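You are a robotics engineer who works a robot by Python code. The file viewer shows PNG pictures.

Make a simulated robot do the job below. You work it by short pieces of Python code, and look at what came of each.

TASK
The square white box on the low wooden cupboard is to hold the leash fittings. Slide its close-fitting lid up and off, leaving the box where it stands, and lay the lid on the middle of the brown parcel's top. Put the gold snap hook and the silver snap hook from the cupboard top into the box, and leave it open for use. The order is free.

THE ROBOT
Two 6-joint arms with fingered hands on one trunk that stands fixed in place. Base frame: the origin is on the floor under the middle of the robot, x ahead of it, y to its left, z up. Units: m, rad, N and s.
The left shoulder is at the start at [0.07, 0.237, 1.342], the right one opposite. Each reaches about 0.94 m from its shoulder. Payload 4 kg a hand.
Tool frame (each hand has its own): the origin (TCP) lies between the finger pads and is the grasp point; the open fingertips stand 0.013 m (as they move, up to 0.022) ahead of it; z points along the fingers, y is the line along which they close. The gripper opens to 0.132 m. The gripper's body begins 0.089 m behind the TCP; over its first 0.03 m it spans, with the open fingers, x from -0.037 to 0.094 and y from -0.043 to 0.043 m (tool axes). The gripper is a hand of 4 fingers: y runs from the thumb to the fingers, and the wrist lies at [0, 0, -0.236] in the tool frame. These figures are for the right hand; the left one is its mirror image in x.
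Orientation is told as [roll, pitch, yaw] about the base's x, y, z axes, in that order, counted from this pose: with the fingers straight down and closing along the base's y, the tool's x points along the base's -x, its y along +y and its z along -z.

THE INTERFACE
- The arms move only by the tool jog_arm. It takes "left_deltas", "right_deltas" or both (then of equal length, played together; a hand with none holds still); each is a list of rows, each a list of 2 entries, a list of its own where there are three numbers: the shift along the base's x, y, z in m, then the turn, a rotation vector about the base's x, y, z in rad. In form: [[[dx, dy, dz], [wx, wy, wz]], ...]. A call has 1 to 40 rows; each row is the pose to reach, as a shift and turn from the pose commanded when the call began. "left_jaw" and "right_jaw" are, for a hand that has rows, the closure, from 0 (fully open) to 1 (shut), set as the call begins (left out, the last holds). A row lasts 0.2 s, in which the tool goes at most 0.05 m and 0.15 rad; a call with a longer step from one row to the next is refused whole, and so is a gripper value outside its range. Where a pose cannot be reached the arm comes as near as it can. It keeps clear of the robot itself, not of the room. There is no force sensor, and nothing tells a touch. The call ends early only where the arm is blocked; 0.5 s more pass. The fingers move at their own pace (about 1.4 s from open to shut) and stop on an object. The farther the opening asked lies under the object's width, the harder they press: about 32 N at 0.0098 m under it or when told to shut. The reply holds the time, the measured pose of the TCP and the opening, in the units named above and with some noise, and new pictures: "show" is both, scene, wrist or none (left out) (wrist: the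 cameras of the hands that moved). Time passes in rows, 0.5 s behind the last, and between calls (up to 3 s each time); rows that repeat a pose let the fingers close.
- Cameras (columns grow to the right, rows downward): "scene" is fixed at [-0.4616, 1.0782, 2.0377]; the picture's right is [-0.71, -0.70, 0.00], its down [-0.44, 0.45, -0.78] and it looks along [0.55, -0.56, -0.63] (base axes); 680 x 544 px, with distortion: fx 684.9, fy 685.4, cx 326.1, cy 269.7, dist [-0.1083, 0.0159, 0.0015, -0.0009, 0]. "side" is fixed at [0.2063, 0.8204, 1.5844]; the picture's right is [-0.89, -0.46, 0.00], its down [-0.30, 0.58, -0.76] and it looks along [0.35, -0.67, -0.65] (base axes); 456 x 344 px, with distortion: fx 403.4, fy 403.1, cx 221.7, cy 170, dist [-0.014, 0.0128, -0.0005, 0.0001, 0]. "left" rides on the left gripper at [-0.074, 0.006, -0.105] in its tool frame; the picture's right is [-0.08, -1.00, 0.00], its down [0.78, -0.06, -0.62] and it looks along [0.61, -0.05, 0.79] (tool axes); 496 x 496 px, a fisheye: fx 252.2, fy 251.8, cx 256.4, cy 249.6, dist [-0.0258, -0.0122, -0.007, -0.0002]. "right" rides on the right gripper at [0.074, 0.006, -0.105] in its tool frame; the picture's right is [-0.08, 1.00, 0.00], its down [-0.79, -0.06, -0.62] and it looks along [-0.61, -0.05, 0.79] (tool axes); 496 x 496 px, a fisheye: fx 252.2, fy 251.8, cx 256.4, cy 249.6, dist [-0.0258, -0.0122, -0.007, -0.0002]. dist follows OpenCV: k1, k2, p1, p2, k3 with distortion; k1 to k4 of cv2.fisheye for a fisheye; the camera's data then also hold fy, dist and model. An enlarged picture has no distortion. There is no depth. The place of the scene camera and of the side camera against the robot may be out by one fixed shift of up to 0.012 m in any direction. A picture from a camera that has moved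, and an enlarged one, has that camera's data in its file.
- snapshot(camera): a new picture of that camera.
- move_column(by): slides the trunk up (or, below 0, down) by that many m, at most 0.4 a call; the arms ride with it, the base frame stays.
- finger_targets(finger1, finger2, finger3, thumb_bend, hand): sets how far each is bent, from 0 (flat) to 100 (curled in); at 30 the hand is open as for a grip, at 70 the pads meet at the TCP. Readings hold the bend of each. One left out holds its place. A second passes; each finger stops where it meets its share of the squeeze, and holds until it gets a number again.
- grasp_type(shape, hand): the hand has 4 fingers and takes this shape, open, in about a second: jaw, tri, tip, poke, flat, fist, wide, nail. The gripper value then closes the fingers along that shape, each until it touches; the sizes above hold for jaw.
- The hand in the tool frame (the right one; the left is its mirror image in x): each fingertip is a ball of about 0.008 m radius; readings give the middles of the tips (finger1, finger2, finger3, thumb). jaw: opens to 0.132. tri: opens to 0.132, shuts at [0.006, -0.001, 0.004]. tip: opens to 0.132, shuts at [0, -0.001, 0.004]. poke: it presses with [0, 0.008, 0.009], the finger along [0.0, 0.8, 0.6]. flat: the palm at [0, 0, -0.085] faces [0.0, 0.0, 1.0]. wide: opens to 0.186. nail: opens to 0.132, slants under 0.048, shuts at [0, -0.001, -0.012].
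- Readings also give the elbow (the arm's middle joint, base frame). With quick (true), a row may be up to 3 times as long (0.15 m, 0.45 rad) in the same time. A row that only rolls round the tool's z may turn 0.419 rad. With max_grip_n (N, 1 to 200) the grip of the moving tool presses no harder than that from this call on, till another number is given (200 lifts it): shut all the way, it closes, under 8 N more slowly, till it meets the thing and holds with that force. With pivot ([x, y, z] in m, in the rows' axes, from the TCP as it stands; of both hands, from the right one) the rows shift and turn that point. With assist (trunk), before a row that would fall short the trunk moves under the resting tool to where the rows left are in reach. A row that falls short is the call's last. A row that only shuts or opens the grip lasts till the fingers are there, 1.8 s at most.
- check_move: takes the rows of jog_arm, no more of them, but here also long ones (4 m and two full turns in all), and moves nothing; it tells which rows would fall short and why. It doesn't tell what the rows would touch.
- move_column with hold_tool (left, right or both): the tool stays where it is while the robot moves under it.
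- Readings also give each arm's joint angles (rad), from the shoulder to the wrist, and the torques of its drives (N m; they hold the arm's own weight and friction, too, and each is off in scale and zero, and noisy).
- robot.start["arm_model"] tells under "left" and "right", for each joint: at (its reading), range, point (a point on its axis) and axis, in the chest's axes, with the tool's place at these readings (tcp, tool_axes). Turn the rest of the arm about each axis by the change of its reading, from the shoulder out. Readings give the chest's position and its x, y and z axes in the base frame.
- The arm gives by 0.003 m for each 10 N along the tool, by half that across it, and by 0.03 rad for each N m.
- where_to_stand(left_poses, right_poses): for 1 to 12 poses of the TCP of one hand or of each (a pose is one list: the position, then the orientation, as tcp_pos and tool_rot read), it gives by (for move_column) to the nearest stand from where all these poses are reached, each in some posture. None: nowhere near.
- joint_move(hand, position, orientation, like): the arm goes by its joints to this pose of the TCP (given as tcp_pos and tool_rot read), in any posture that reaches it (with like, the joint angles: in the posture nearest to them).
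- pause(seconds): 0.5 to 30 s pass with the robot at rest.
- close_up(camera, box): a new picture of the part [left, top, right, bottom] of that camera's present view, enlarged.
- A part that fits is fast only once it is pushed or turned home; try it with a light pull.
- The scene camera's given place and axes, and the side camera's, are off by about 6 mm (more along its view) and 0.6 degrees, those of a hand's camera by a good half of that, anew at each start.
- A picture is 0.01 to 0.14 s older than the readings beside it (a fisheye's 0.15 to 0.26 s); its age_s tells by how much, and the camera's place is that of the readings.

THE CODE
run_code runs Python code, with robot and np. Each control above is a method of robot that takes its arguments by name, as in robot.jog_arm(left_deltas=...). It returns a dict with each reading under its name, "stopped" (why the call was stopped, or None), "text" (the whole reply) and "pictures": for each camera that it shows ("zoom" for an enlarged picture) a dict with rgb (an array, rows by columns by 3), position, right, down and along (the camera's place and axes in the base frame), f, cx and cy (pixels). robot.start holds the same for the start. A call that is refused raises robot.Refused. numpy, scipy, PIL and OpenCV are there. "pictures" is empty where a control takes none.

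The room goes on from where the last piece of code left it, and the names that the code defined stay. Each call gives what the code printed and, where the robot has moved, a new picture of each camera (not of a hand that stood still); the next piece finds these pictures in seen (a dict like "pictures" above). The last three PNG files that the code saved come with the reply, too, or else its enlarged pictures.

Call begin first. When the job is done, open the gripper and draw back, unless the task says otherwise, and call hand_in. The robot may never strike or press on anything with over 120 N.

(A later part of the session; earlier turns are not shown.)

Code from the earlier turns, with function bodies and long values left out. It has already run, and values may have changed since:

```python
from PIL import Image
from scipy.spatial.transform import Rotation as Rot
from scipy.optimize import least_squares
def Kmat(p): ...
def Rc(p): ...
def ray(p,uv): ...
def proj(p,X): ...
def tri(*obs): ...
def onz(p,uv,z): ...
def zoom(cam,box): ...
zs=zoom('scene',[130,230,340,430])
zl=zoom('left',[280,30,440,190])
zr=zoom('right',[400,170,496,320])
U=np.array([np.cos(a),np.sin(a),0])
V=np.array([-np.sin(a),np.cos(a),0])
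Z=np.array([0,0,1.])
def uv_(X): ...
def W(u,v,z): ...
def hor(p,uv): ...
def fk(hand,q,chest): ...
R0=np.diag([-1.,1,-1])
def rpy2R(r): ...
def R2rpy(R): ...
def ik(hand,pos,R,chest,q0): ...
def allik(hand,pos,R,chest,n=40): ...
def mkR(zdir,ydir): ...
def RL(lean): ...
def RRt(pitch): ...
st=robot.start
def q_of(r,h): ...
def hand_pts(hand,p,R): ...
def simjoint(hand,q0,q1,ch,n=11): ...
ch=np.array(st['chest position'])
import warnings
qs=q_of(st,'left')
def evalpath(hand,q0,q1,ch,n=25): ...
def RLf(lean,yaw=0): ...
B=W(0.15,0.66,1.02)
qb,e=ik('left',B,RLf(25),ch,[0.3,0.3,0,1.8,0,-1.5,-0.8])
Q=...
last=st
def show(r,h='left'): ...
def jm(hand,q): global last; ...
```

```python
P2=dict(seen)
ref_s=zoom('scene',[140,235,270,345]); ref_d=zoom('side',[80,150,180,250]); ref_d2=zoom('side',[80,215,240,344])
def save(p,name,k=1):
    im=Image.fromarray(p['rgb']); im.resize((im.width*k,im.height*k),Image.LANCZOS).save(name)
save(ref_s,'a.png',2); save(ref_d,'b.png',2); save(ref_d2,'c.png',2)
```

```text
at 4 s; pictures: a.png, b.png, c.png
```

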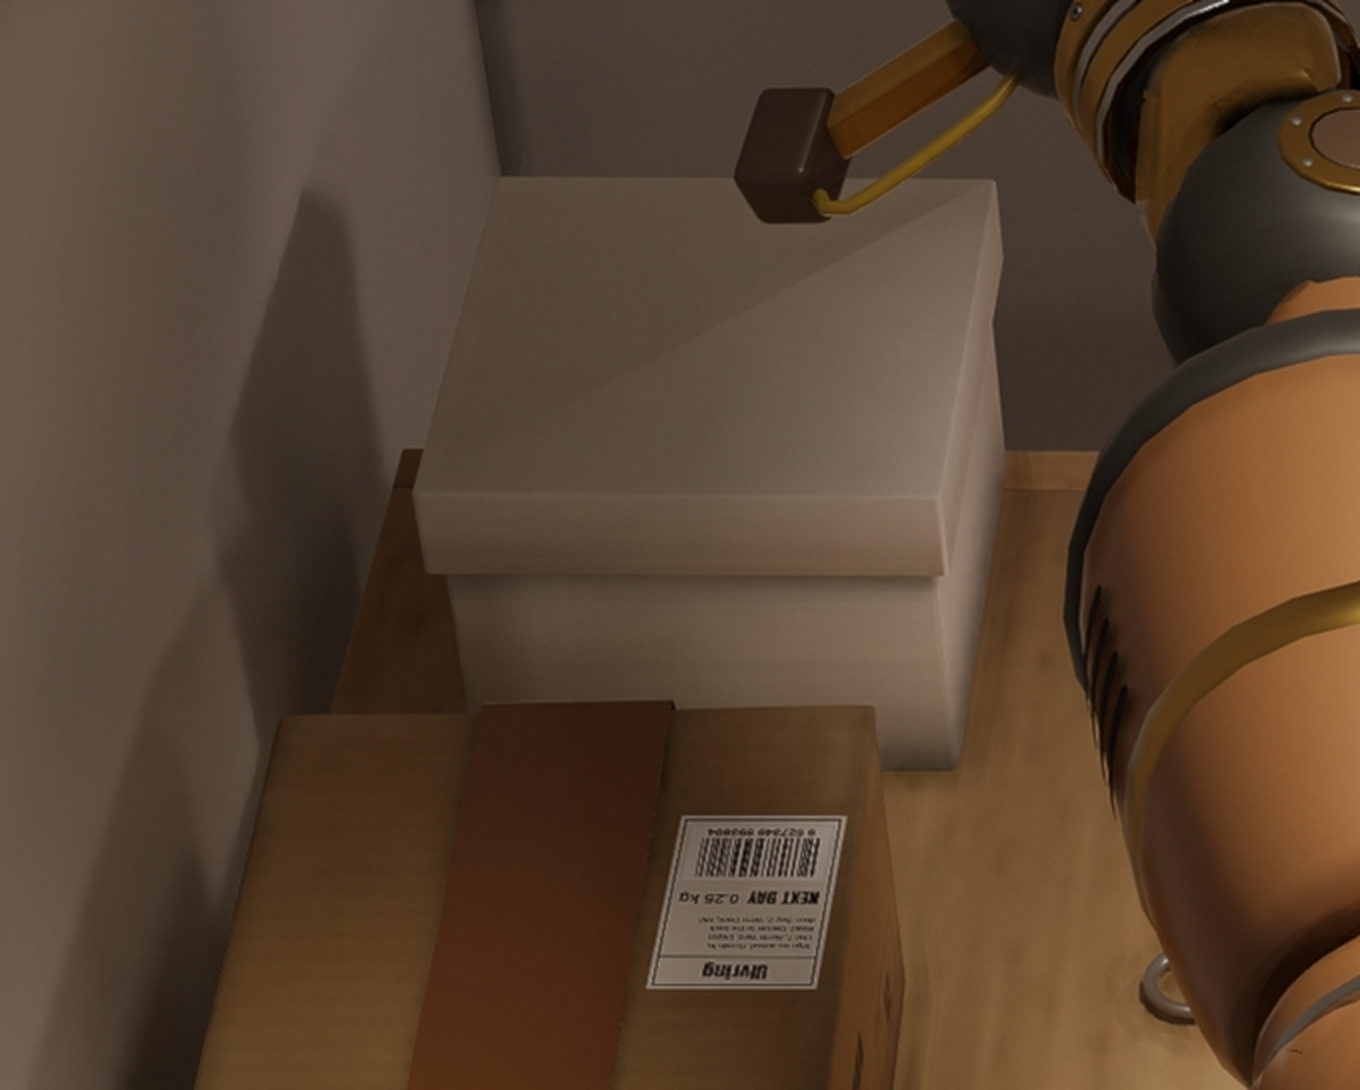

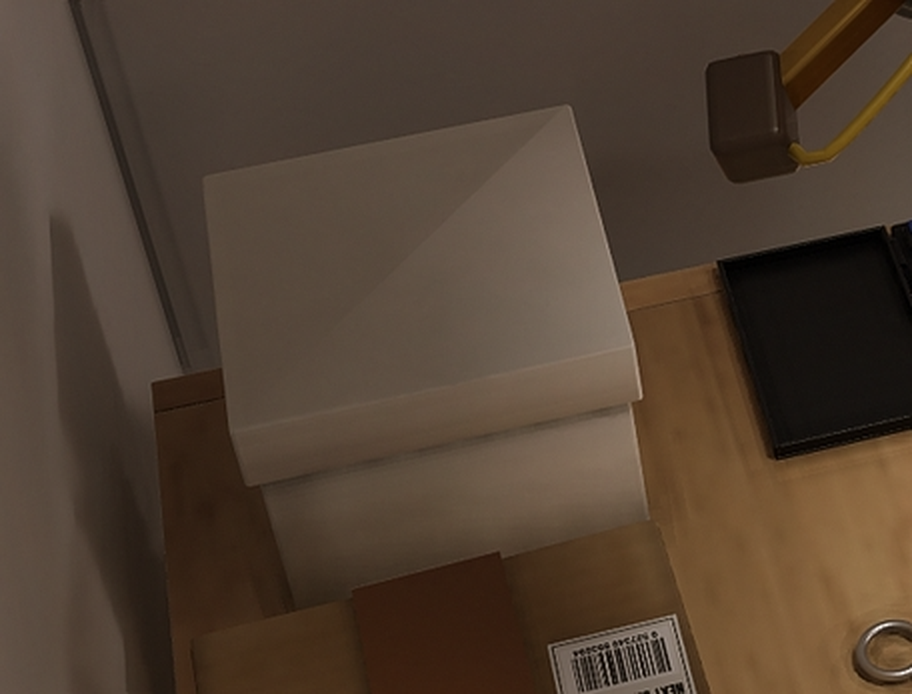

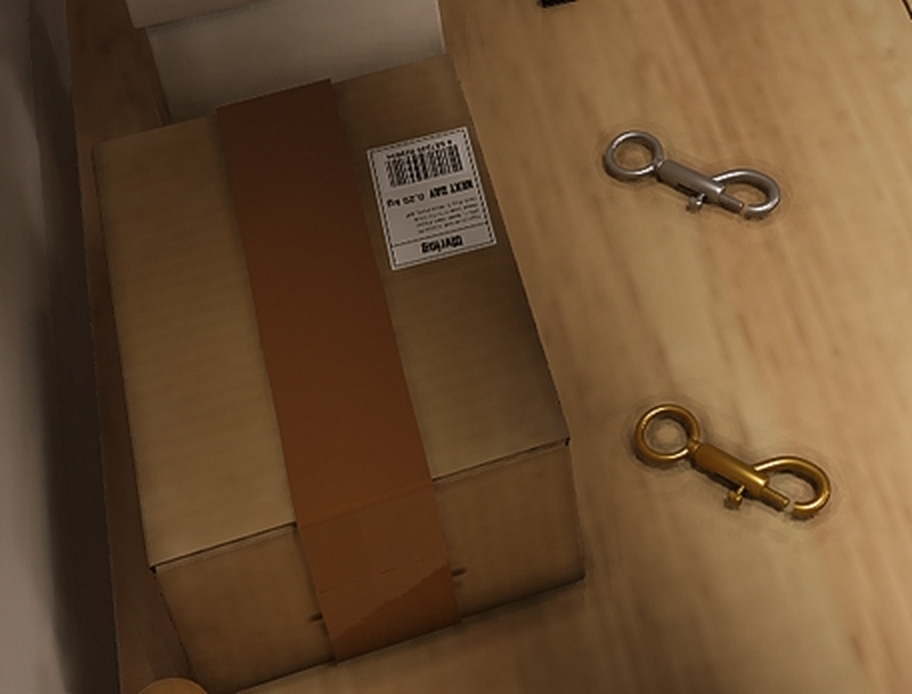

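```python
jm('left',Q[3])
if np.abs(q_of(last,'left')-Q[3]).max()<0.3:
    qb,e=ik('left',W(0.17,0.68,1.02),RLf(30),ch,Q[4]); print(qb,e,evalpath('left',Q[3],qb,ch))
    jm('left',qb)
```

```text
t 6.4 stop None left pos [0.5819 0.4668 1.1119] uv [0.0775 0.742  1.1119] rot [-0.648, 1.153, 2.981] gap 0.1316 q [-0.047, 0.696, 0.0, 2.203, -0.199, -1.203, -0.908] chestz 1.3437
[ 0.4006  0.1352  0.      1.8718 -0.2353 -1.8748 -0.9354] 2.1642471695641158e-09 {'dev': np.float64(0.041), 'maxu': np.float64(0.255), 'maxv': np.float64(0.796), 'minz': np.float64(0.988), 'sink': np.float64(0.0)}
t 8.5 stop None left pos [0.6045 0.358  1.02  ] uv [0.1707 0.6815 1.02  ] rot [-0.003, 0.528, -2.365] gap 0.1316 q [0.403, 0.127, 0.0, 1.873, -0.248, -1.876, -0.942] chestz 1.3437
at 8 s; pictures: scene, left, side
```

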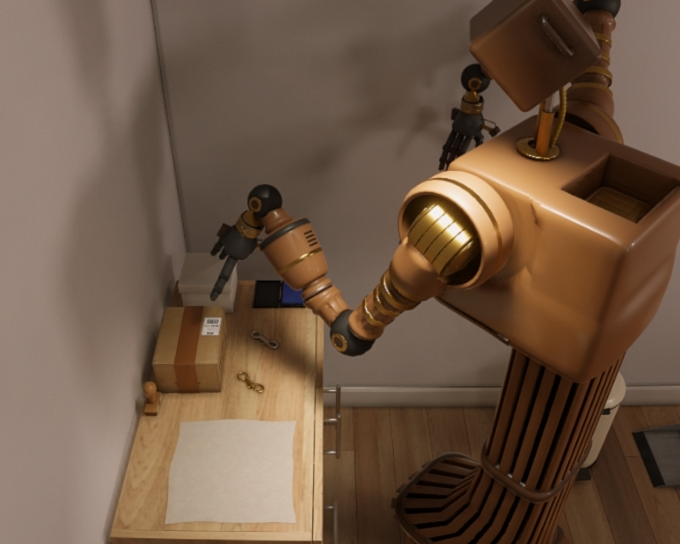

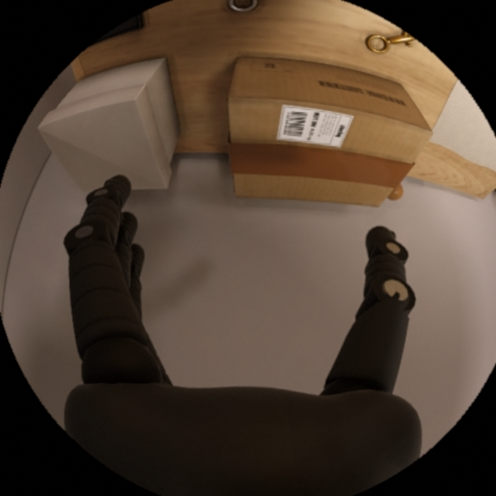

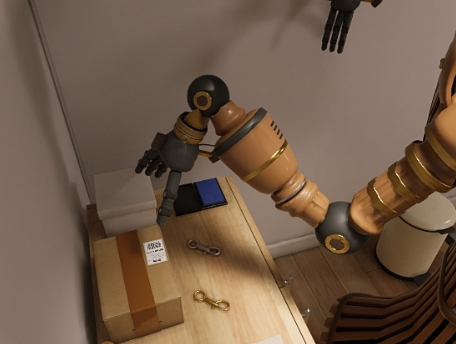

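```python
cmd={}
p,R,_=fk('left',qb,np.array(last['chest position'])); cmd['left']=[p,R]
cmd['right']=[np.array(last['right_tcp_pos']),rpy2R(last['right_tool_rot'])]
def rows_to(hand,p,R,step=0.025,rstep=0.08,n=None):
    p0,Ra=cmd[hand]; d=np.array(p)-p0; w=Rot.from_matrix(R@Ra.T).as_rotvec()
    if n is None: n=int(max(1,np.ceil(np.linalg.norm(d)/step),np.ceil(np.linalg.norm(w)/rstep)))
    return [[list(map(float,d*(i+1)/n)),list(map(float,w*(i+1)/n))] for i in range(n)]
def go(p=None,R=None,hand='left',step=0.025,rstep=0.08,hold=1,jaw=None,n=None,check=True,**kw):
    global last
    if p is None: p=cmd[hand][0]
    if R is None: R=cmd[hand][1]
    rows=rows_to(hand,p,R,step,rstep,n); rows=rows+[rows[-1]]*hold
    args={hand+'_deltas':rows}
    if jaw is not None: args[hand+'_jaw']=float(jaw)
    last=robot.jog_arm(**args,**kw)
    err=np.array(last[hand+'_tcp_pos'])-p
    rerr=Rot.from_matrix(rpy2R(last[hand+'_tool_rot'])@R.T).as_rotvec()
    show(last,hand); print('   err uvz',uv_(err),'rerr',rerr)
    if last['stopped']:
        print(last['text'][:600]); cmd[hand]=[np.array(last[hand+'_tcp_pos']),rpy2R(last[hand+'_tool_rot'])]
        if check: raise RuntimeError('stopped')
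    else: cmd[hand]=[np.array(p,float),R]
    return last
def chk(p,R,hand='left'):
    t=robot.check_move(**{hand+'_deltas':rows_to(hand,p,R,0.04,0.12)})['text']; print(t); return t
robot.pause(seconds=0.5)
A0=robot.snapshot(camera='left')['pictures']['left']
A1=zoom('left',[30,45,195,210]); A2=zoom('left',[215,20,440,245])
save(A1,'a.png',2); save(A2,'b.png',2)
```

```text
at 9 s; pictures: scene, side, a.png, b.png
```

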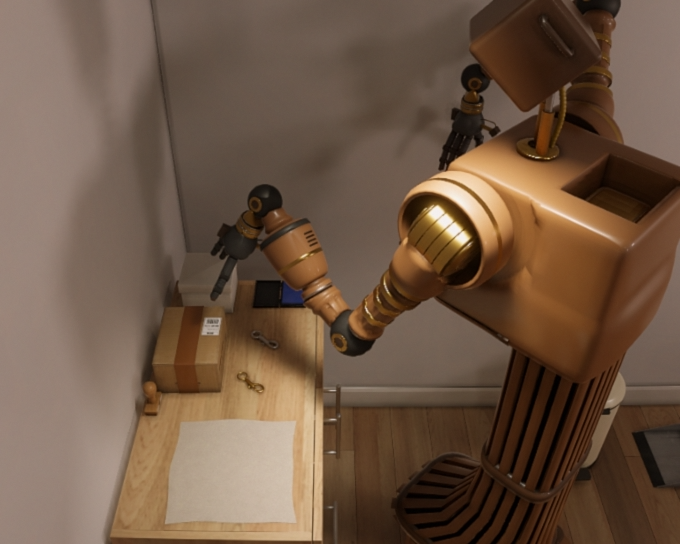

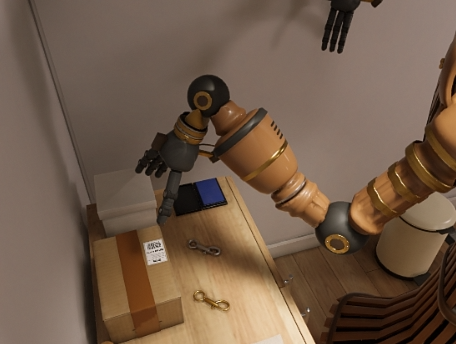

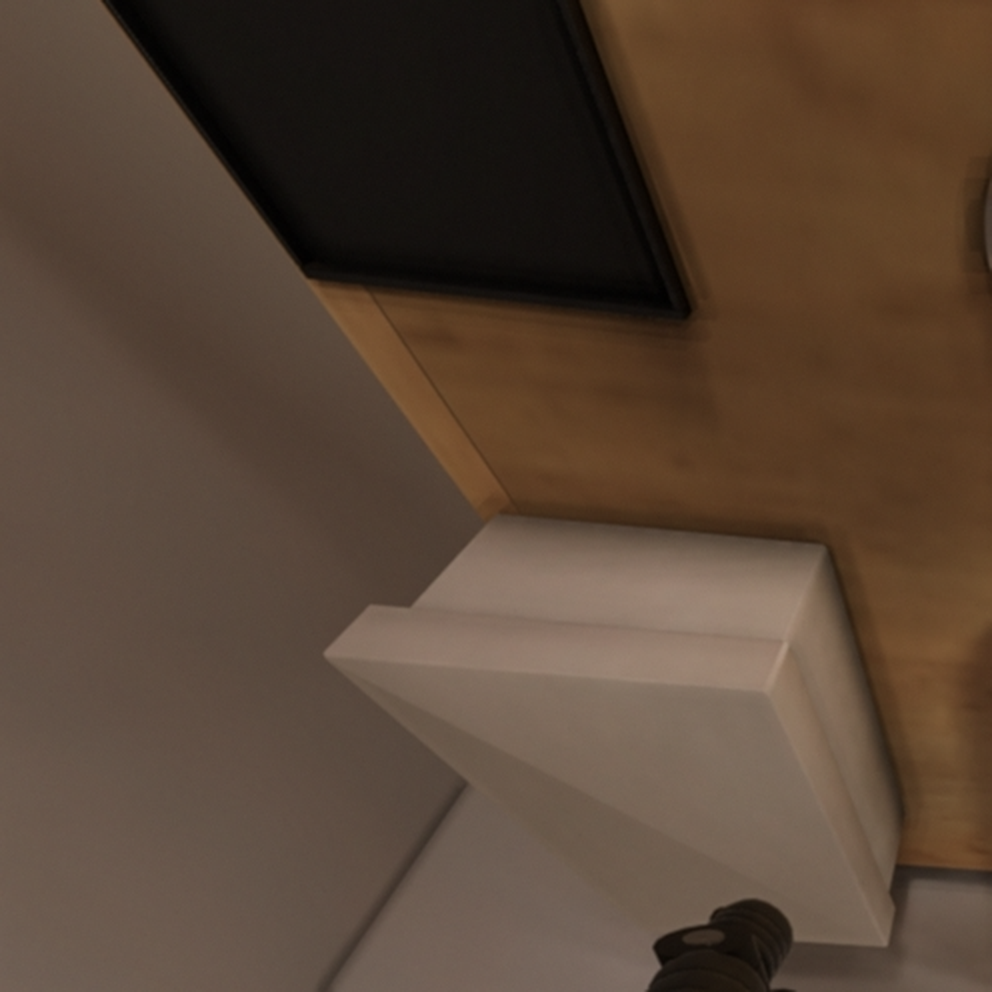

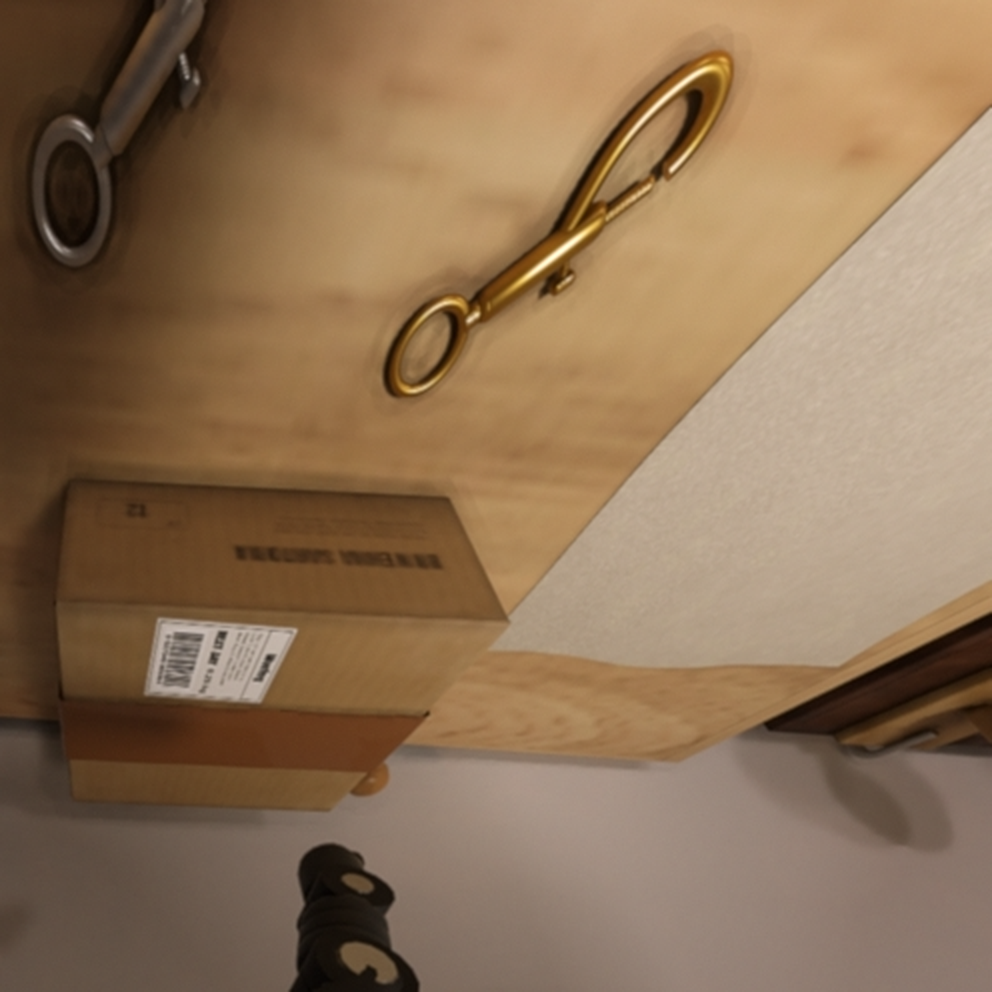

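```python
pr=cmd['right'][0]+np.array([-0.05,0.0,0]); Rr=Rot.from_rotvec([0,0,0.35]).as_matrix()@cmd['right'][1]
t=chk(pr,Rr,'right')
t2=chk(W(0.33,0.66,0.99),RLf(18))
```

```text
every row is in reach
right fingertips at the last pose, as now bent (base frame): [[0.338, -0.308, 1.107], [0.359, -0.3, 1.107], [0.381, -0.292, 1.107], [0.41, -0.44, 1.108]]
every row is in reach
left fingertips at the last pose, as now bent (base frame): [[0.739, 0.163, 0.978], [0.754, 0.178, 0.985], [0.77, 0.194, 0.992], [0.649, 0.285, 0.986]]
at 9 s; pictures: scene, side
```

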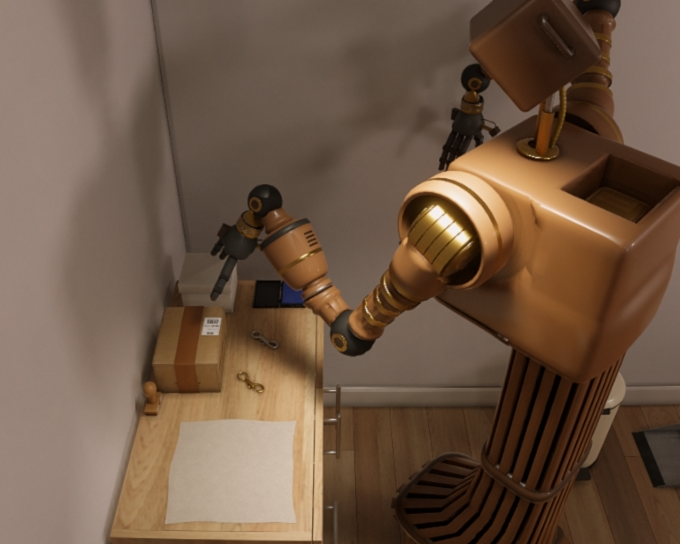

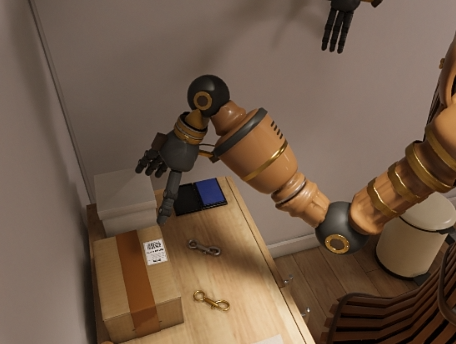

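```python
go(pr,Rr,'right',step=0.015,rstep=0.06)
go(W(0.33,0.66,0.99),RLf(18),hold=3)
B0=robot.snapshot(camera='left')['pictures']['left']
```

```text
t 10.7 stop None right pos [ 0.3855 -0.369   1.1125] uv [0.5334 0.0145 1.1125] rot [0.003, 0.0, 0.348] gap 0.1314 q [-0.223, 2.08, 0.0, 2.304, -1.332, 1.065, 1.953] chestz 1.3437
   err uvz [-0.0018  0.0011  0.0024] rerr [ 0.0003  0.0022 -0.003 ]
t 12.7 stop None left pos [0.7007 0.2284 0.9911] uv [0.3305 0.6587 0.9911] rot [0.0, 0.312, -2.363] gap 0.1316 q [0.719, -0.122, 0.0, 1.297, -0.333, -1.796, -0.833] chestz 1.3425
   err uvz [ 0.0005 -0.0013  0.0011] rerr [-0.0015  0.0015 -0.0016]
at 13 s; pictures: scene, right, left, side
```

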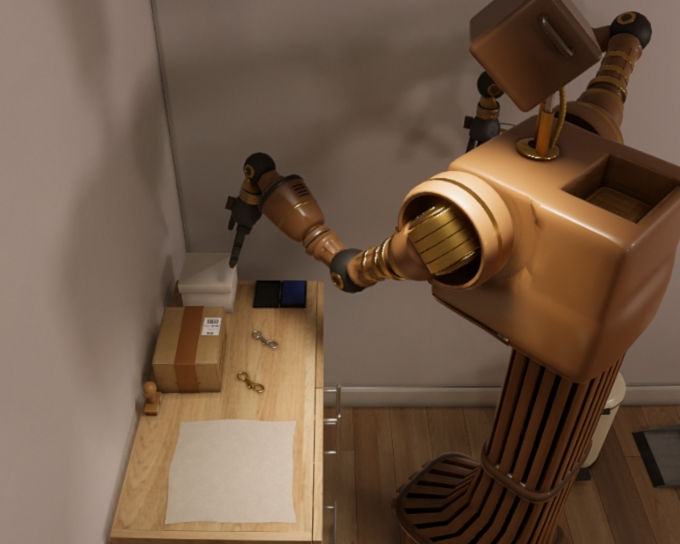

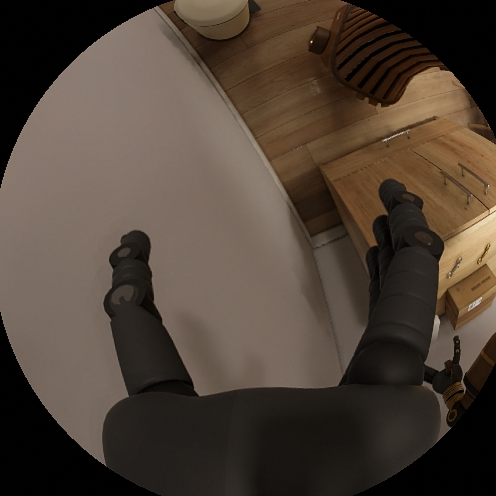

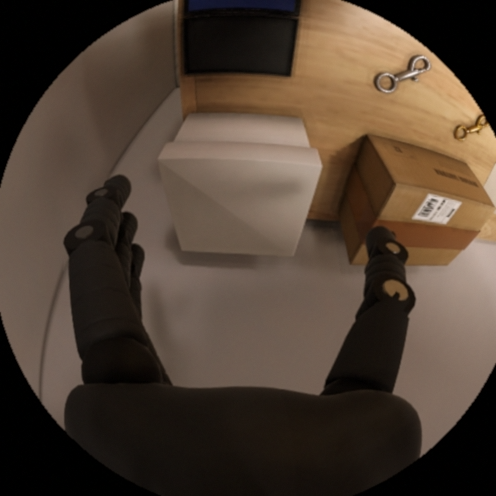

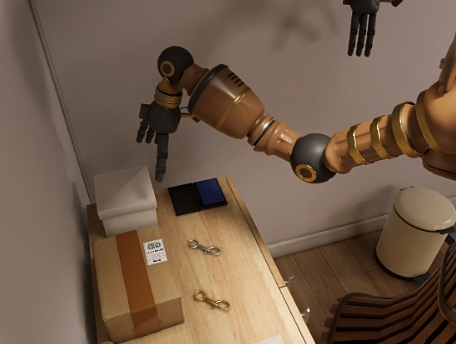

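```python
B1=zoom('left',[150,95,330,275]); B2=zoom('left',[330,120,496,286])
save(B1,'a.png',2); save(B2,'b.png',2)
```

```text
at 13 s; pictures: a.png, b.png
```

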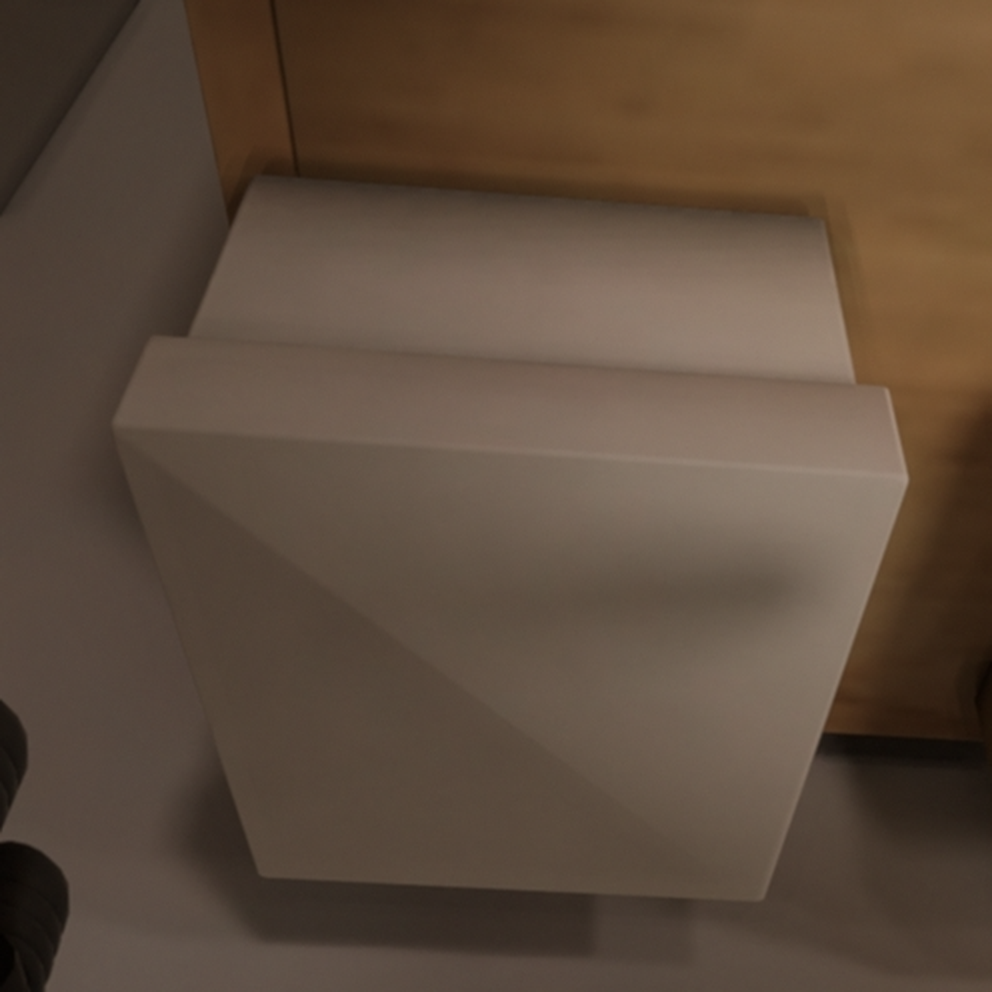

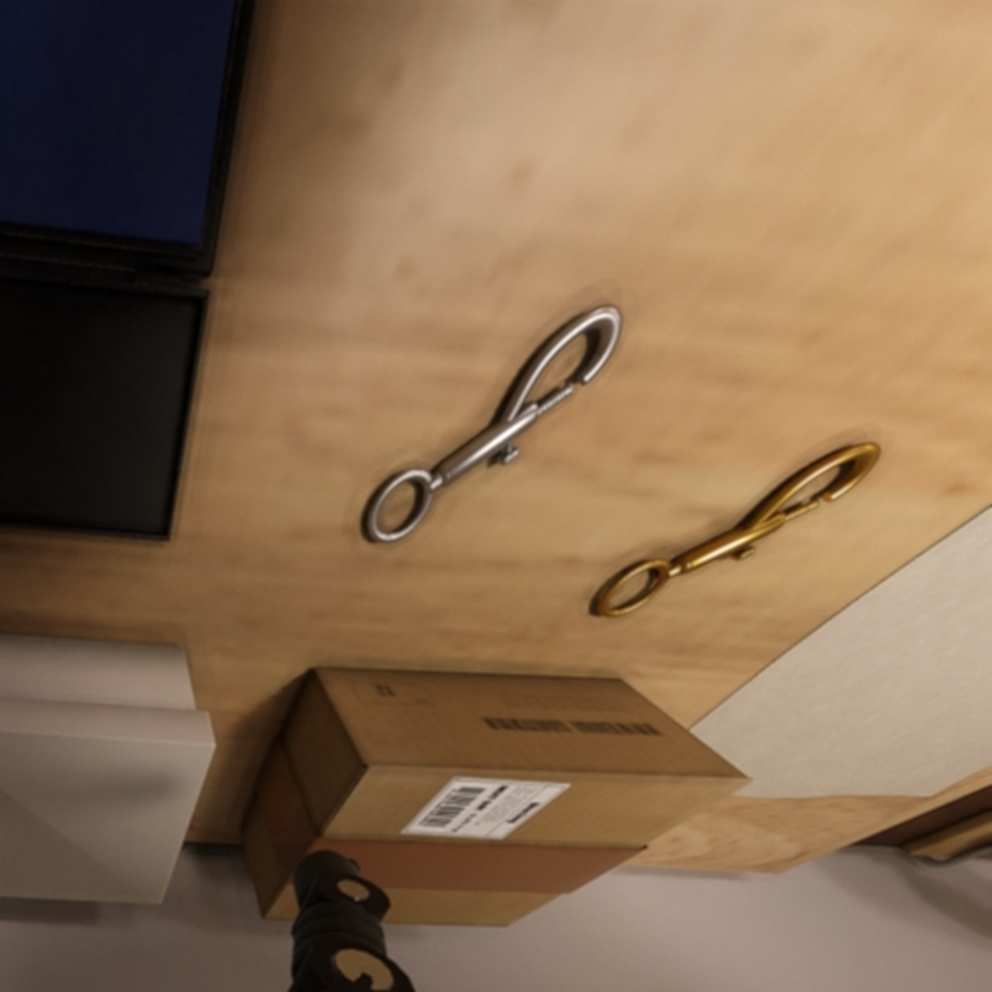

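```python
def h2(x,y): return (x/2-0.25,y/2-0.25)
OBS=[]
def add(cam,p,k,lst):
    for name,uv in lst: OBS.append((cam,p,name,h2(*uv) if k==2 else uv))
add('left',A1,2,[(('lt',1,-1),(323,654)),(('lt',-1,-1),(768,692)),(('lt',-1,1),(887,946)),(('ll',1,-1),(370,604)),(('ll',-1,-1),(787,641)),(('ll',-1,1),(895,908)),(('bb',1,-1),(497,514)),(('bb',-1,-1),(825,545)),(('bb',-1,1),(904,816))])
add('left',B1,2,[(('lt',1,-1),(113,424)),(('lt',-1,-1),(909,479)),(('lt',-1,1),(765,901)),(('lt',1,1),(260,877)),(('ll',1,-1),(154,336)),(('ll',-1,-1),(889,388)),(('bb',1,-1),(257,175)),(('bb',-1,-1),(824,218))])
add('scene',ref_s,2,[(('lt',1,-1),(996,181)),(('lt',1,1),(498,177)),(('lt',-1,1),(413,492)),(('lt',-1,-1),(939,496)),(('ll',-1,-1),(945,576)),(('ll',-1,1),(427,573)),(('bb',-1,-1),(957,770)),(('pt',1,-1),(874,706)),(('pt',1,1),(281,716))])
add('side',ref_d,2,[(('lt',1,-1),(570,104)),(('lt',1,1),(203,178)),(('lt',-1,1),(231,432)),(('lt',-1,-1),(635,343)),(('ll',-1,-1),(642,399)),(('ll',-1,1),(247,487))])
add('right',zr,1,[(('bb',-1,-1),(328,223)),(('bb',1,-1),(193,292)),(('ll',-1,-1),(421,260)),(('ll',1,-1),(244,338)),(('lt',-1,-1),(458,277)),(('lt',1,-1),(267,359)),(('lt',1,1),(300,410)),(('lt',-1,1),(472,347))])
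add('left',zl,1,[(('bb',-1,-1),(225,167)),(('ll',-1,-1),(294,131)),(('lt',-1,-1),(333,108)),(('pt',-1,-1),(10,389)),(('sr',),(158,310)),(('gr',),(49,379.5))])
add('left',A2,2,[(('pt',1,-1),(57,600)),(('pt',-1,-1),(510,622)),(('pt',-1,1),(330,811)),(('pt',1,1),(73,799)),(('pb',1,-1),(70,480)),(('pb',-1,-1),(449,497)),(('gr',),(428,345)),(('sr',),(72,190))])
add('left',B2,2,[(('pt',1,-1),(366,766)),(('pt',-1,-1),(751,779)),(('pt',-1,1),(507,926)),(('pt',1,1),(264,918)),(('pb',1,-1),(313,669)),(('pb',-1,-1),(621,679)),(('gr',),(631,588)),(('sr',),(399,505))])
add('side',ref_d2,2,[(('pt',1,-1),(451,54)),(('pt',1,1),(93,147)),(('pt',-1,1),(150,568)),(('pt',-1,-1),(569,438)),(('pb',-1,-1),(585,577)),(('gr',),(667,433)),(('sr',),(632,155))])
add('scene',zs,1,[(('pt',-1,-1),(301,363)),(('pt',-1,1),(117,364)),(('pb',-1,-1),(304,438)),(('gr',),(361,395)),(('sr',),(400,282))])
names=['bu','bv','byaw','lhu','lhv','ltz','llz','bh','tz','pu','pv','pyaw','phu','phv','ptz','gu','gv','gz','su','sv','sz']
x0=np.array([0.343,0.746,0,0.068,0.068,0.895,0.868,0.063,0.793,0.097,0.75,0,0.1,0.074,0.888,0.044,0.628,0.797,0.19,0.606,0.797])
cams=['left','right','scene','side']
def corner(cu,cv,yaw,hu,hv,su,sv,z):
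    c,s=np.cos(yaw),np.sin(yaw); return W(cu+c*su*hu-s*sv*hv,cv+s*su*hu+c*sv*hv,z)
def pt3(m,n):
    k=n[0]
    if k=='gr': return W(m['gu'],m['gv'],m['gz'])
    if k=='sr': return W(m['su'],m['sv'],m['sz'])
    if k in('lt','ll'): return corner(m['bu'],m['bv'],m['byaw'],m['lhu'],m['lhv'],n[1],n[2],m[k+'z'])
    if k=='bb': return corner(m['bu'],m['bv'],m['byaw'],m['bh'],m['bh'],n[1],n[2],m['tz'])
    return corner(m['pu'],m['pv'],m['pyaw'],m['phu'],m['phv'],n[1],n[2],m['ptz'] if k=='pt' else m['tz'])
def fix(p,c):
    R=Rc(p); q=dict(p); q['position']=np.array(p['position'])+R@c[:3]; R2=R@Rot.from_rotvec(c[3:]).as_matrix()
    q['right'],q['down'],q['along']=R2.T; return q
def res(x):
    m=dict(zip(names,x)); C={c:x[len(names)+6*i:len(names)+6*i+6] for i,c in enumerate(cams)}; out=[]
    for cam,p,n,uv in OBS:
        o,d=ray(fix(p,C[cam]),uv); X=pt3(m,n)-o; out+=list(np.cross(X,d)/0.0007)
    for c in cams:
        s=(0.003,0.005) if c in('left','right') else (0.008,0.009)
        out+=list(C[c][:3]/s[0])+list(C[c][3:]/s[1])
    return np.array(out)
sol=least_squares(res,np.r_[x0,np.zeros(24)],loss='soft_l1')
M=dict(zip(names,sol.x)); CAL={c:sol.x[len(names)+6*i:len(names)+6*i+6] for i,c in enumerate(cams)}
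sd=np.sqrt(np.diag(np.linalg.inv(sol.jac.T@sol.jac)))
for n,s in zip(names,sd): print(n,round(M[n],4),'+-',round(s,4))
print(CAL); print('rms mm',np.sqrt(np.mean(sol.fun[:-24]**2))*0.7, np.abs(sol.fun[:-24]).max()*0.7)
```

```text
bu 0.3417 +- 0.0008
bv 0.7422 +- 0.0005
byaw 0.0043 +- 0.0032
lhu 0.0691 +- 0.0002
lhv 0.0689 +- 0.0002
ltz 0.9022 +- 0.0025
llz 0.8749 +- 0.0025
bh 0.0646 +- 0.0003
tz 0.8023 +- 0.0026
pu 0.0922 +- 0.0005
pv 0.7518 +- 0.0008
pyaw 0.0402 +- 0.0033
phu 0.0983 +- 0.0003
phv 0.0743 +- 0.0003
ptz 0.898 +- 0.0024
gu 0.0467 +- 0.0005
gv 0.6276 +- 0.0008
gz 0.804 +- 0.0026
su 0.1922 +- 0.0007
sv 0.6052 +- 0.0006
sz 0.8044 +- 0.0028
{'left': array([ 0.0024,  0.0036, -0.0016,  0.0041, -0.0009,  0.0039]), 'right': array([-0.0067, -0.0008, -0.0048,  0.0011,  0.0069,  0.0027]), 'scene': array([-0.0063,  0.006 ,  0.0015,  0.0092,  0.0031, -0.0125]), 'side': array([ 0.0011,  0.0001, -0.0073,  0.0047, -0.0024,  0.0042])}
rms mm 0.552967012635004 3.9614024200503857
at 13 s; pictures: none, as the robot has not moved
```

```python
last=robot.grasp_type(shape='wide',hand='left'); print(last['left_finger_gap'],last['left_fingertips'],last['left_bend'])
for j in [0.13,0.25]:
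    go(jaw=j,hold=3); print(j,last['left_fingertips'],last['left_bend'])
F0=robot.snapshot(camera='left')['pictures']['left']; save(F0,'a.png',2)
zz=zoom('side',[120,80,210,200]); save(zz,'b.png',2)
```

```text
0.1834 [[-0.0227, 0.1009, -0.0116], [-0.0001, 0.1015, -0.0128], [0.0236, 0.1011, -0.0123], [-0.0002, -0.1025, -0.0146]] [3.0, 3.0, 3.0, 0.0]
t 15.2 stop None left pos [0.7002 0.2292 0.9909] uv [0.3296 0.6589 0.9909] rot [0.0, 0.312, -2.363] gap 0.1645 q [0.721, -0.122, 0.0, 1.297, -0.333, -1.796, -0.833] chestz 1.3429
   err uvz [-0.0004 -0.0011  0.0009] rerr [-0.0015  0.0015 -0.0016]
0.13 [[-0.0227, 0.0893, -0.0051], [0.0, 0.0893, -0.0053], [0.0235, 0.0901, -0.0046], [0.0003, -0.09, -0.0064]] [16.0, 16.0, 16.0, 4.0]
t 21.0 stop None left pos [0.7002 0.2293 0.9909] uv [0.3295 0.659  0.9909] rot [0.0, 0.312, -2.363] gap 0.1348 q [0.721, -0.122, 0.0, 1.297, -0.333, -1.796, -0.833] chestz 1.3429
   err uvz [-0.0005 -0.001   0.0009] rerr [-0.0015  0.0015 -0.0016]
0.25 [[-0.0224, 0.0785, 0.0036], [0.0, 0.0785, 0.0032], [0.0228, 0.0779, 0.003], [0.0, -0.0792, 0.0018]] [27.0, 27.0, 27.0, 31.0]
at 21 s; pictures: scene, side, a.png, b.png
```

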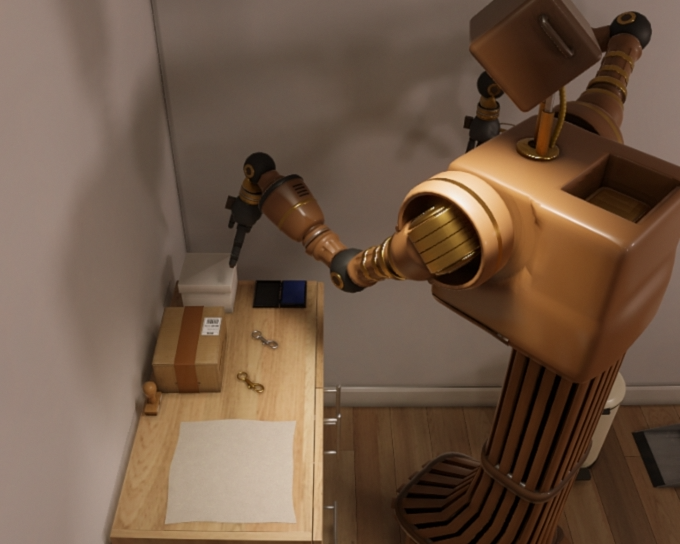

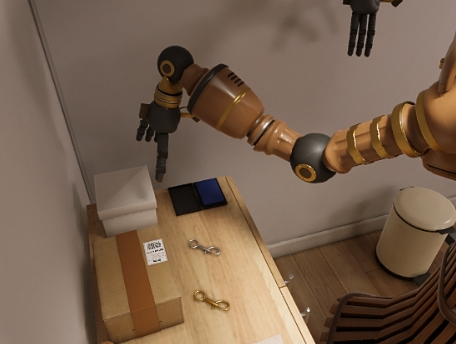

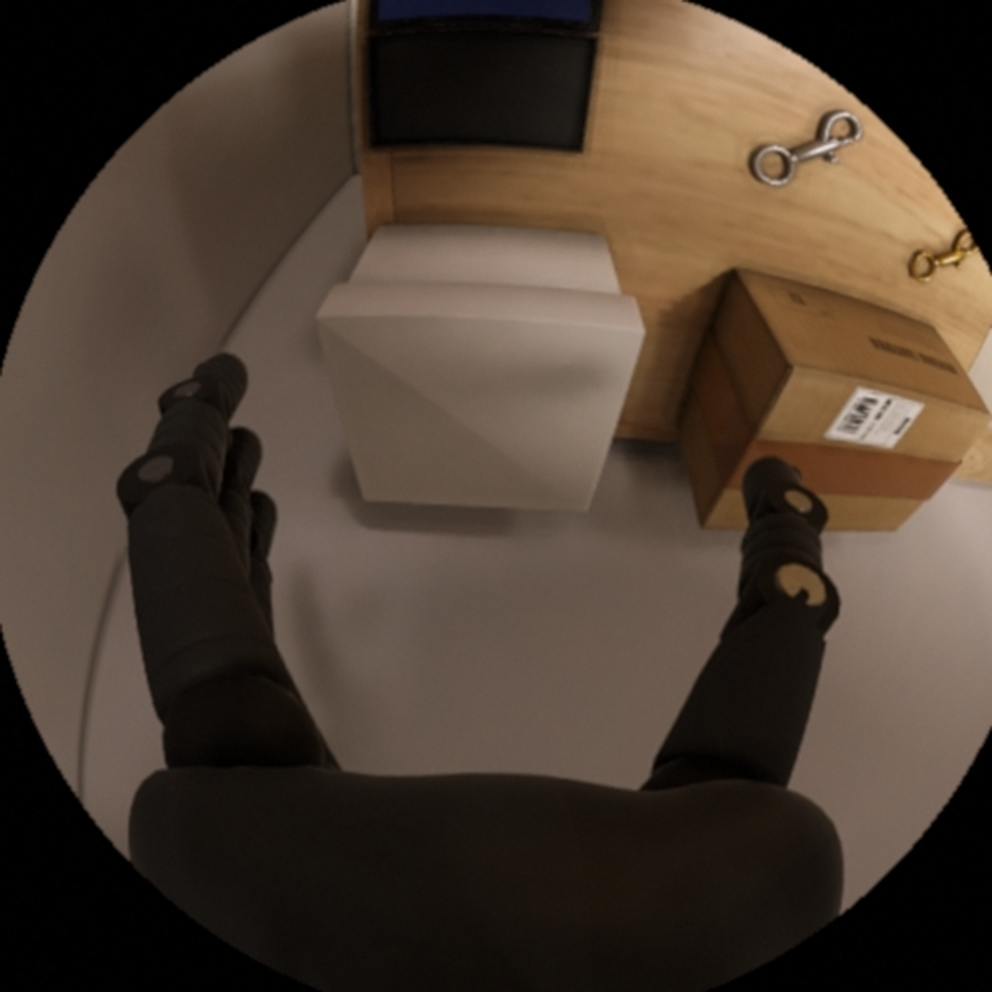

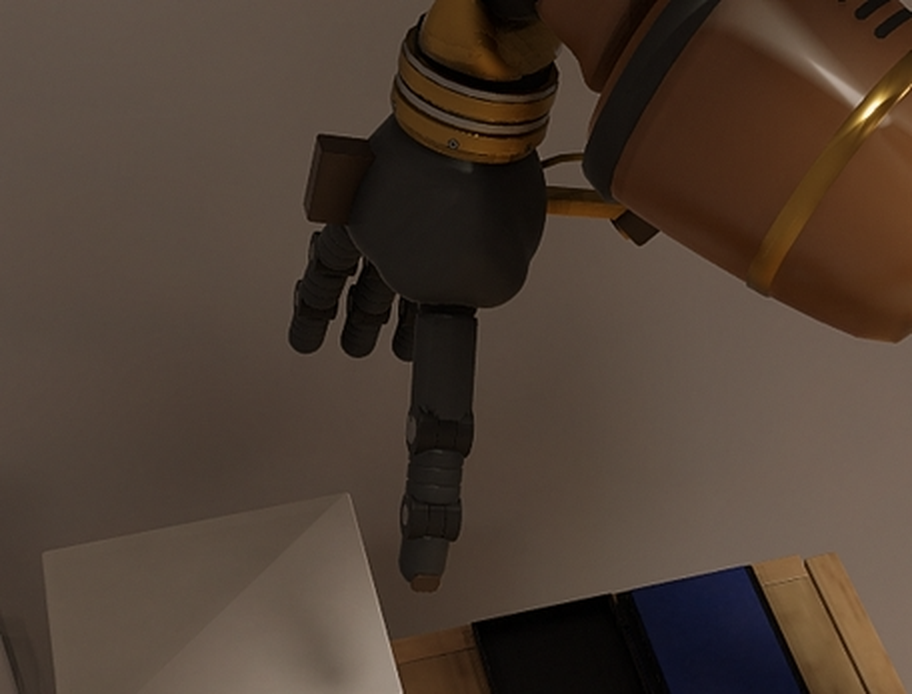

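```python
def tool_of(r,h='left'): return np.array(r[h+'_tcp_pos']),rpy2R(r[h+'_tool_rot'])
def in_tool_plane(p,uv,x,r,cal=True):
    t,R=tool_of(r); o,d=ray(fix(p,CAL['left']) if cal else p,uv); o=(o-t)@R; d=d@R
    return o+d*(x-o[0])/d[0]
for cal in (False,True):
  for n,uv,x in [('f1 tip',(220,378),-0.023),('f1 dist',(187,388),-0.032),('f1 mid',(155,468),-0.033),('th tip',(771,484),0),('th dist',(798,500),-0.010),('th mid',(800,584),-0.011),('f2 tip',(239,450),0),('f3 tip',(256,510),0.023)]:
    print(cal,n,in_tool_plane(F0,h2(*uv),x,last,cal))
for cz in [1.30,1.26,1.22,1.18]:
    c=np.array([0.0006,-0.0009,cz]); print('chest',cz)
    for lean in [0,4,8]:
        print('  lean',lean,[ (lambda s:(round(s[0][3],2),round(s[0][5],2),round(s[1],4)))(ik('left',P,RLf(lean),c,q_of(last,'left'))) for P in [W(0.342,0.742,0.89),W(0.342,0.742,0.94),W(0.092,0.752,0.94),W(0.092,0.752,0.912)]])
```

```text
False f1 tip [-0.023   0.0826  0.0061]
False f1 dist [-0.032   0.0763 -0.018 ]
False f1 mid [-0.033   0.0631 -0.0495]
False th tip [ 0.     -0.0758  0.0053]
False th dist [-0.01   -0.0705 -0.0157]
False th mid [-0.011  -0.0554 -0.046 ]
False f2 tip [0.     0.0812 0.0056]
False f3 tip [0.023  0.0814 0.0063]
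True f1 tip [-0.023   0.0787  0.0008]
True f1 dist [-0.032   0.072  -0.0235]
True f1 mid [-0.033   0.059  -0.0545]
True th tip [ 0.     -0.0764 -0.0003]
True th dist [-0.01   -0.0709 -0.0213]
True th mid [-0.011  -0.0561 -0.0509]
True f2 tip [0.     0.0779 0.0011]
True f3 tip [0.023  0.0783 0.0022]
chest 1.3
  lean 0 [(np.float64(0.18), np.float64(-1.37), np.float64(0.0116)), (np.float64(0.18), np.float64(-1.47), np.float64(0.0047)), (np.float64(1.33), np.float64(-1.98), np.float64(0.0)), (np.float64(1.3), np.float64(-1.92), np.float64(0.0))]
  lean 4 [(np.float64(0.18), np.float64(-1.35), np.float64(0.0039)), (np.float64(0.41), np.float64(-1.55), np.float64(0.0)), (np.float64(1.41), np.float64(-1.96), np.float64(0.0)), (np.float64(1.37), np.float64(-1.89), np.float64(0.0))]
  lean 8 [(np.float64(0.43), np.float64(-1.43), np.float64(0.0)), (np.float64(0.61), np.float64(-1.6), np.float64(0.0)), (np.float64(1.48), np.float64(-1.92), np.float64(0.0)), (np.float64(1.44), np.float64(-1.86), np.float64(0.0))]
chest 1.26
  lean 0 [(np.float64(0.18), np.float64(-1.45), np.float64(0.0059)), (np.float64(0.18), np.float64(-1.54), np.float64(0.0009)), (np.float64(1.4), np.float64(-2.01), np.float64(0.0134)), (np.float64(1.35), np.float64(-2.01), np.float64(0.0008))]
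  lean 4 [(np.float64(0.36), np.float64(-1.51), np.float64(0.0)), (np.float64(0.53), np.float64(-1.67), np.float64(0.0)), (np.float64(1.46), np.float64(-2.01), np.float64(0.007)), (np.float64(1.42), np.float64(-1.98), np.float64(0.0))]
  lean 8 [(np.float64(0.59), np.float64(-1.57), np.float64(0.0)), (np.float64(0.69), np.float64(-1.69), np.float64(0.0)), (np.float64(1.51), np.float64(-2.01), np.float64(0.0006)), (np.float64(1.49), np.float64(-1.95), np.float64(0.0))]
chest 1.22
  lean 0 [(np.float64(0.18), np.float64(-1.52), np.float64(0.0017)), (np.float64(0.34), np.float64(-1.68), np.float64(0.0)), (np.float64(1.48), np.float64(-2.01), np.float64(0.0294)), (np.float64(1.42), np.float64(-2.01), np.float64(0.0184))]
  lean 4 [(np.float64(0.51), np.float64(-1.64), np.float64(0.0)), (np.float64(0.59), np.float64(-1.75), np.float64(0.0)), (np.float64(1.53), np.float64(-2.01), np.float64(0.0231)), (np.float64(1.48), np.float64(-2.01), np.float64(0.012))]
  lean 8 [(np.float64(0.67), np.float64(-1.67), np.float64(0.0)), (np.float64(0.73), np.float64(-1.77), np.float64(0.0)), (np.float64(1.58), np.float64(-2.01), np.float64(0.0168)), (np.float64(1.53), np.float64(-2.01), np.float64(0.0056))]
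chest 1.18
  lean 0 [(np.float64(0.31), np.float64(-1.65), np.float64(0.0)), (np.float64(0.38), np.float64(-1.76), np.float64(0.0)), (np.float64(1.55), np.float64(-2.01), np.float64(0.0434)), (np.float64(1.5), np.float64(-2.01), np.float64(0.0338))]
  lean 4 [(np.float64(0.58), np.float64(-1.73), np.float64(0.0)), (np.float64(0.61), np.float64(-1.82), np.float64(0.0)), (np.float64(1.59), np.float64(-2.01), np.float64(0.0373)), (np.float64(1.55), np.float64(-2.01), np.float64(0.0275))]
  lean 8 [(np.float64(0.72), np.float64(-1.75), np.float64(0.0)), (np.float64(0.75), np.float64(-1.84), np.float64(0.0)), (np.float64(1.63), np.float64(-2.01), np.float64(0.0312)), (np.float64(1.59), np.float64(-2.01), np.float64(0.0213))]
at 21 s; pictures: none, as the robot has not moved
```

```python
t,R=tool_of(last); ft=np.array(last['left_fingertips'])
_pt3=pt3
def pt3(m,n):
    if n[0]=='fixed': return n[1]
    if n[0]=='free': return np.array([m[n[1]+'x'],m[n[1]+'y'],m[n[1]+'z']])
    return _pt3(m,n)
add('left',F0,2,[(('fixed',t+R@ft[0]),(220,378)),(('fixed',t+R@ft[1]),(239,450)),(('fixed',t+R@ft[2]),(256,510)),(('fixed',t+R@ft[3]),(771,484))])
def refit():
    global M,CAL,sol
    sol=least_squares(res,np.r_[[M[n] for n in names],np.concatenate([CAL[c] for c in cams])],loss='soft_l1')
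    M=dict(zip(names,sol.x)); CAL={c:sol.x[len(names)+6*i:len(names)+6*i+6] for i,c in enumerate(cams)}
    print({k:round(float(v),4) for k,v in M.items()}); print(CAL['left'],'rms mm',np.sqrt(np.mean(sol.fun[:-24]**2))*0.7)
refit()
last=robot.move_column(by=-0.057,hold_tool='left'); show(last)
cmd['right'][0]=np.array(last['right_tcp_pos'])
RG=RLf(8,np.degrees(M['byaw']))
go(jaw=0.05,hold=1)
chk(W(M['bu'],M['bv'],0.945),RG)
```

```text
{'bu': 0.3413, 'bv': 0.742, 'byaw': 0.0038, 'lhu': 0.069, 'lhv': 0.0689, 'ltz': 0.9016, 'llz': 0.8744, 'bh': 0.0645, 'tz': 0.8018, 'pu': 0.092, 'pv': 0.7517, 'pyaw': 0.0399, 'phu': 0.0981, 'phv': 0.0742, 'ptz': 0.8974, 'gu': 0.0466, 'gv': 0.6277, 'gz': 0.8034, 'su': 0.1919, 'sv': 0.6052, 'sz': 0.804}
[ 0.0033  0.0026 -0.0015  0.0025 -0.0027  0.0033] rms mm 0.5570236701253719
t 22.5 stop None left pos [0.7006 0.2289 0.9913] uv [0.3301 0.659  0.9913] rot [0.001, 0.312, -2.363] gap 0.1348 q [0.792, -0.127, 0.0, 1.344, -0.346, -1.909, -0.864] chestz 1.286
t 23.7 stop None left pos [0.7006 0.2291 0.9905] uv [0.33   0.6591 0.9905] rot [0.0, 0.312, -2.363] gap 0.1766 q [0.791, -0.127, 0.0, 1.344, -0.346, -1.909, -0.864] chestz 1.2859
   err uvz [-0.     -0.0009  0.0005] rerr [-0.0015  0.0015 -0.0016]
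every row is in reach
left fingertips at the last pose, as now bent (base frame): [[0.818, 0.194, 0.951], [0.834, 0.21, 0.954], [0.85, 0.226, 0.957], [0.697, 0.346, 0.957]]
at 24 s; pictures: scene, right, left, side
```

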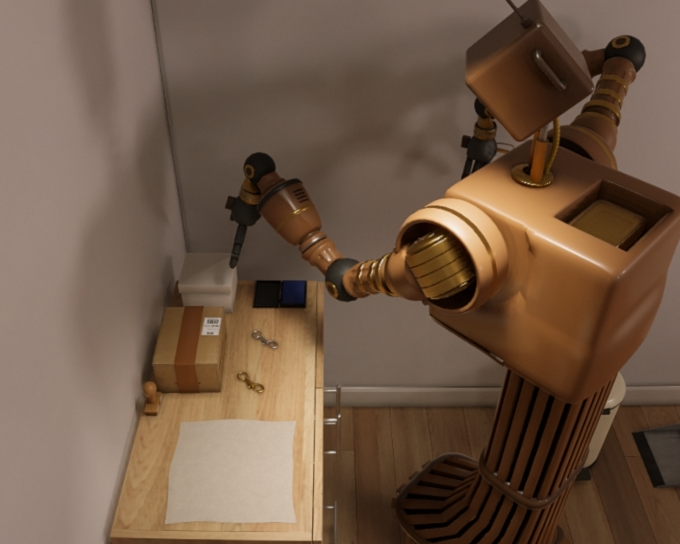

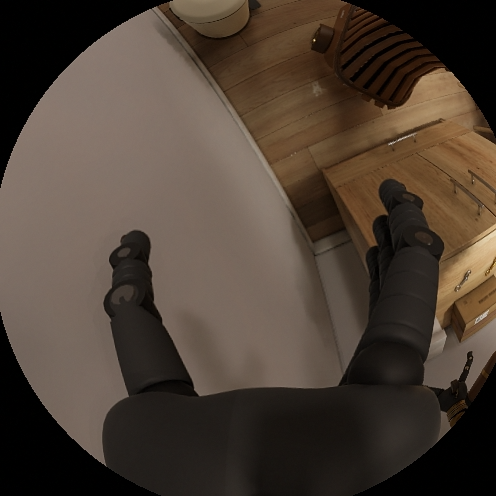

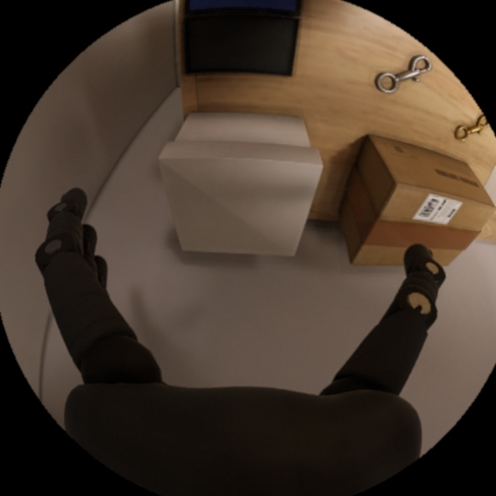

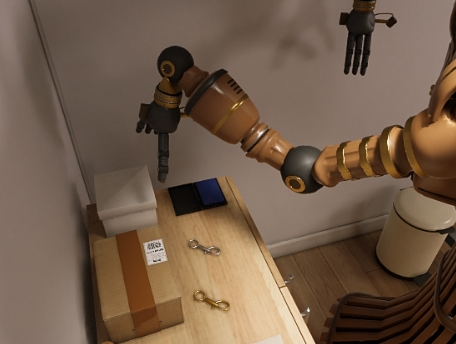

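```python
from PIL import ImageDraw
def overlay(p,cam,name,k=2,pts=(),box=True):
    im=Image.fromarray(p['rgb']); im=im.resize((im.width*k,im.height*k),Image.LANCZOS); d=ImageDraw.Draw(im); q=fix(p,CAL[cam])
    L=[]
    if box: L=[pt3(M,(kk,a,b)) for kk in('lt','ll','bb','pt') for a in(1,-1) for b in(1,-1)]
    for X,c in [(X,'lime') for X in L]+[(X,'red') for X in pts]:
        x,y=(proj(q,X)[0]+0.5)*k; d.ellipse([x-3,y-3,x+3,y+3],outline=c)
    im.save(name)
def tips(r=None,h='left'):
    r=r or last; t,R=tool_of(r,h); return t+np.array(r[h+'_fingertips'])@R.T
go(W(M['bu'],M['bv'],0.935),RG,step=0.015,rstep=0.04,hold=3)
print([uv_(x) for x in tips()])
C0=robot.snapshot(camera='left')['pictures']['left']; overlay(C0,'left','a.png',pts=tips())
```

```text
t 26.0 stop None left pos [0.7678 0.2775 0.9346] uv [0.3428 0.7409 0.9346] rot [0.005, 0.14, -2.357] gap 0.1767 q [1.08, 0.028, 0.0, 0.651, -0.08, -1.627, -0.822] chestz 1.2859
   err uvz [ 0.0015 -0.0011 -0.0004] rerr [-0.0032 -0.0038 -0.    ]
[array([0.4383, 0.7177, 0.9413]), array([0.4384, 0.7396, 0.9441]), array([0.4388, 0.7624, 0.9469]), array([0.2458, 0.7387, 0.9458])]
at 26 s; pictures: scene, left, side, a.png
```

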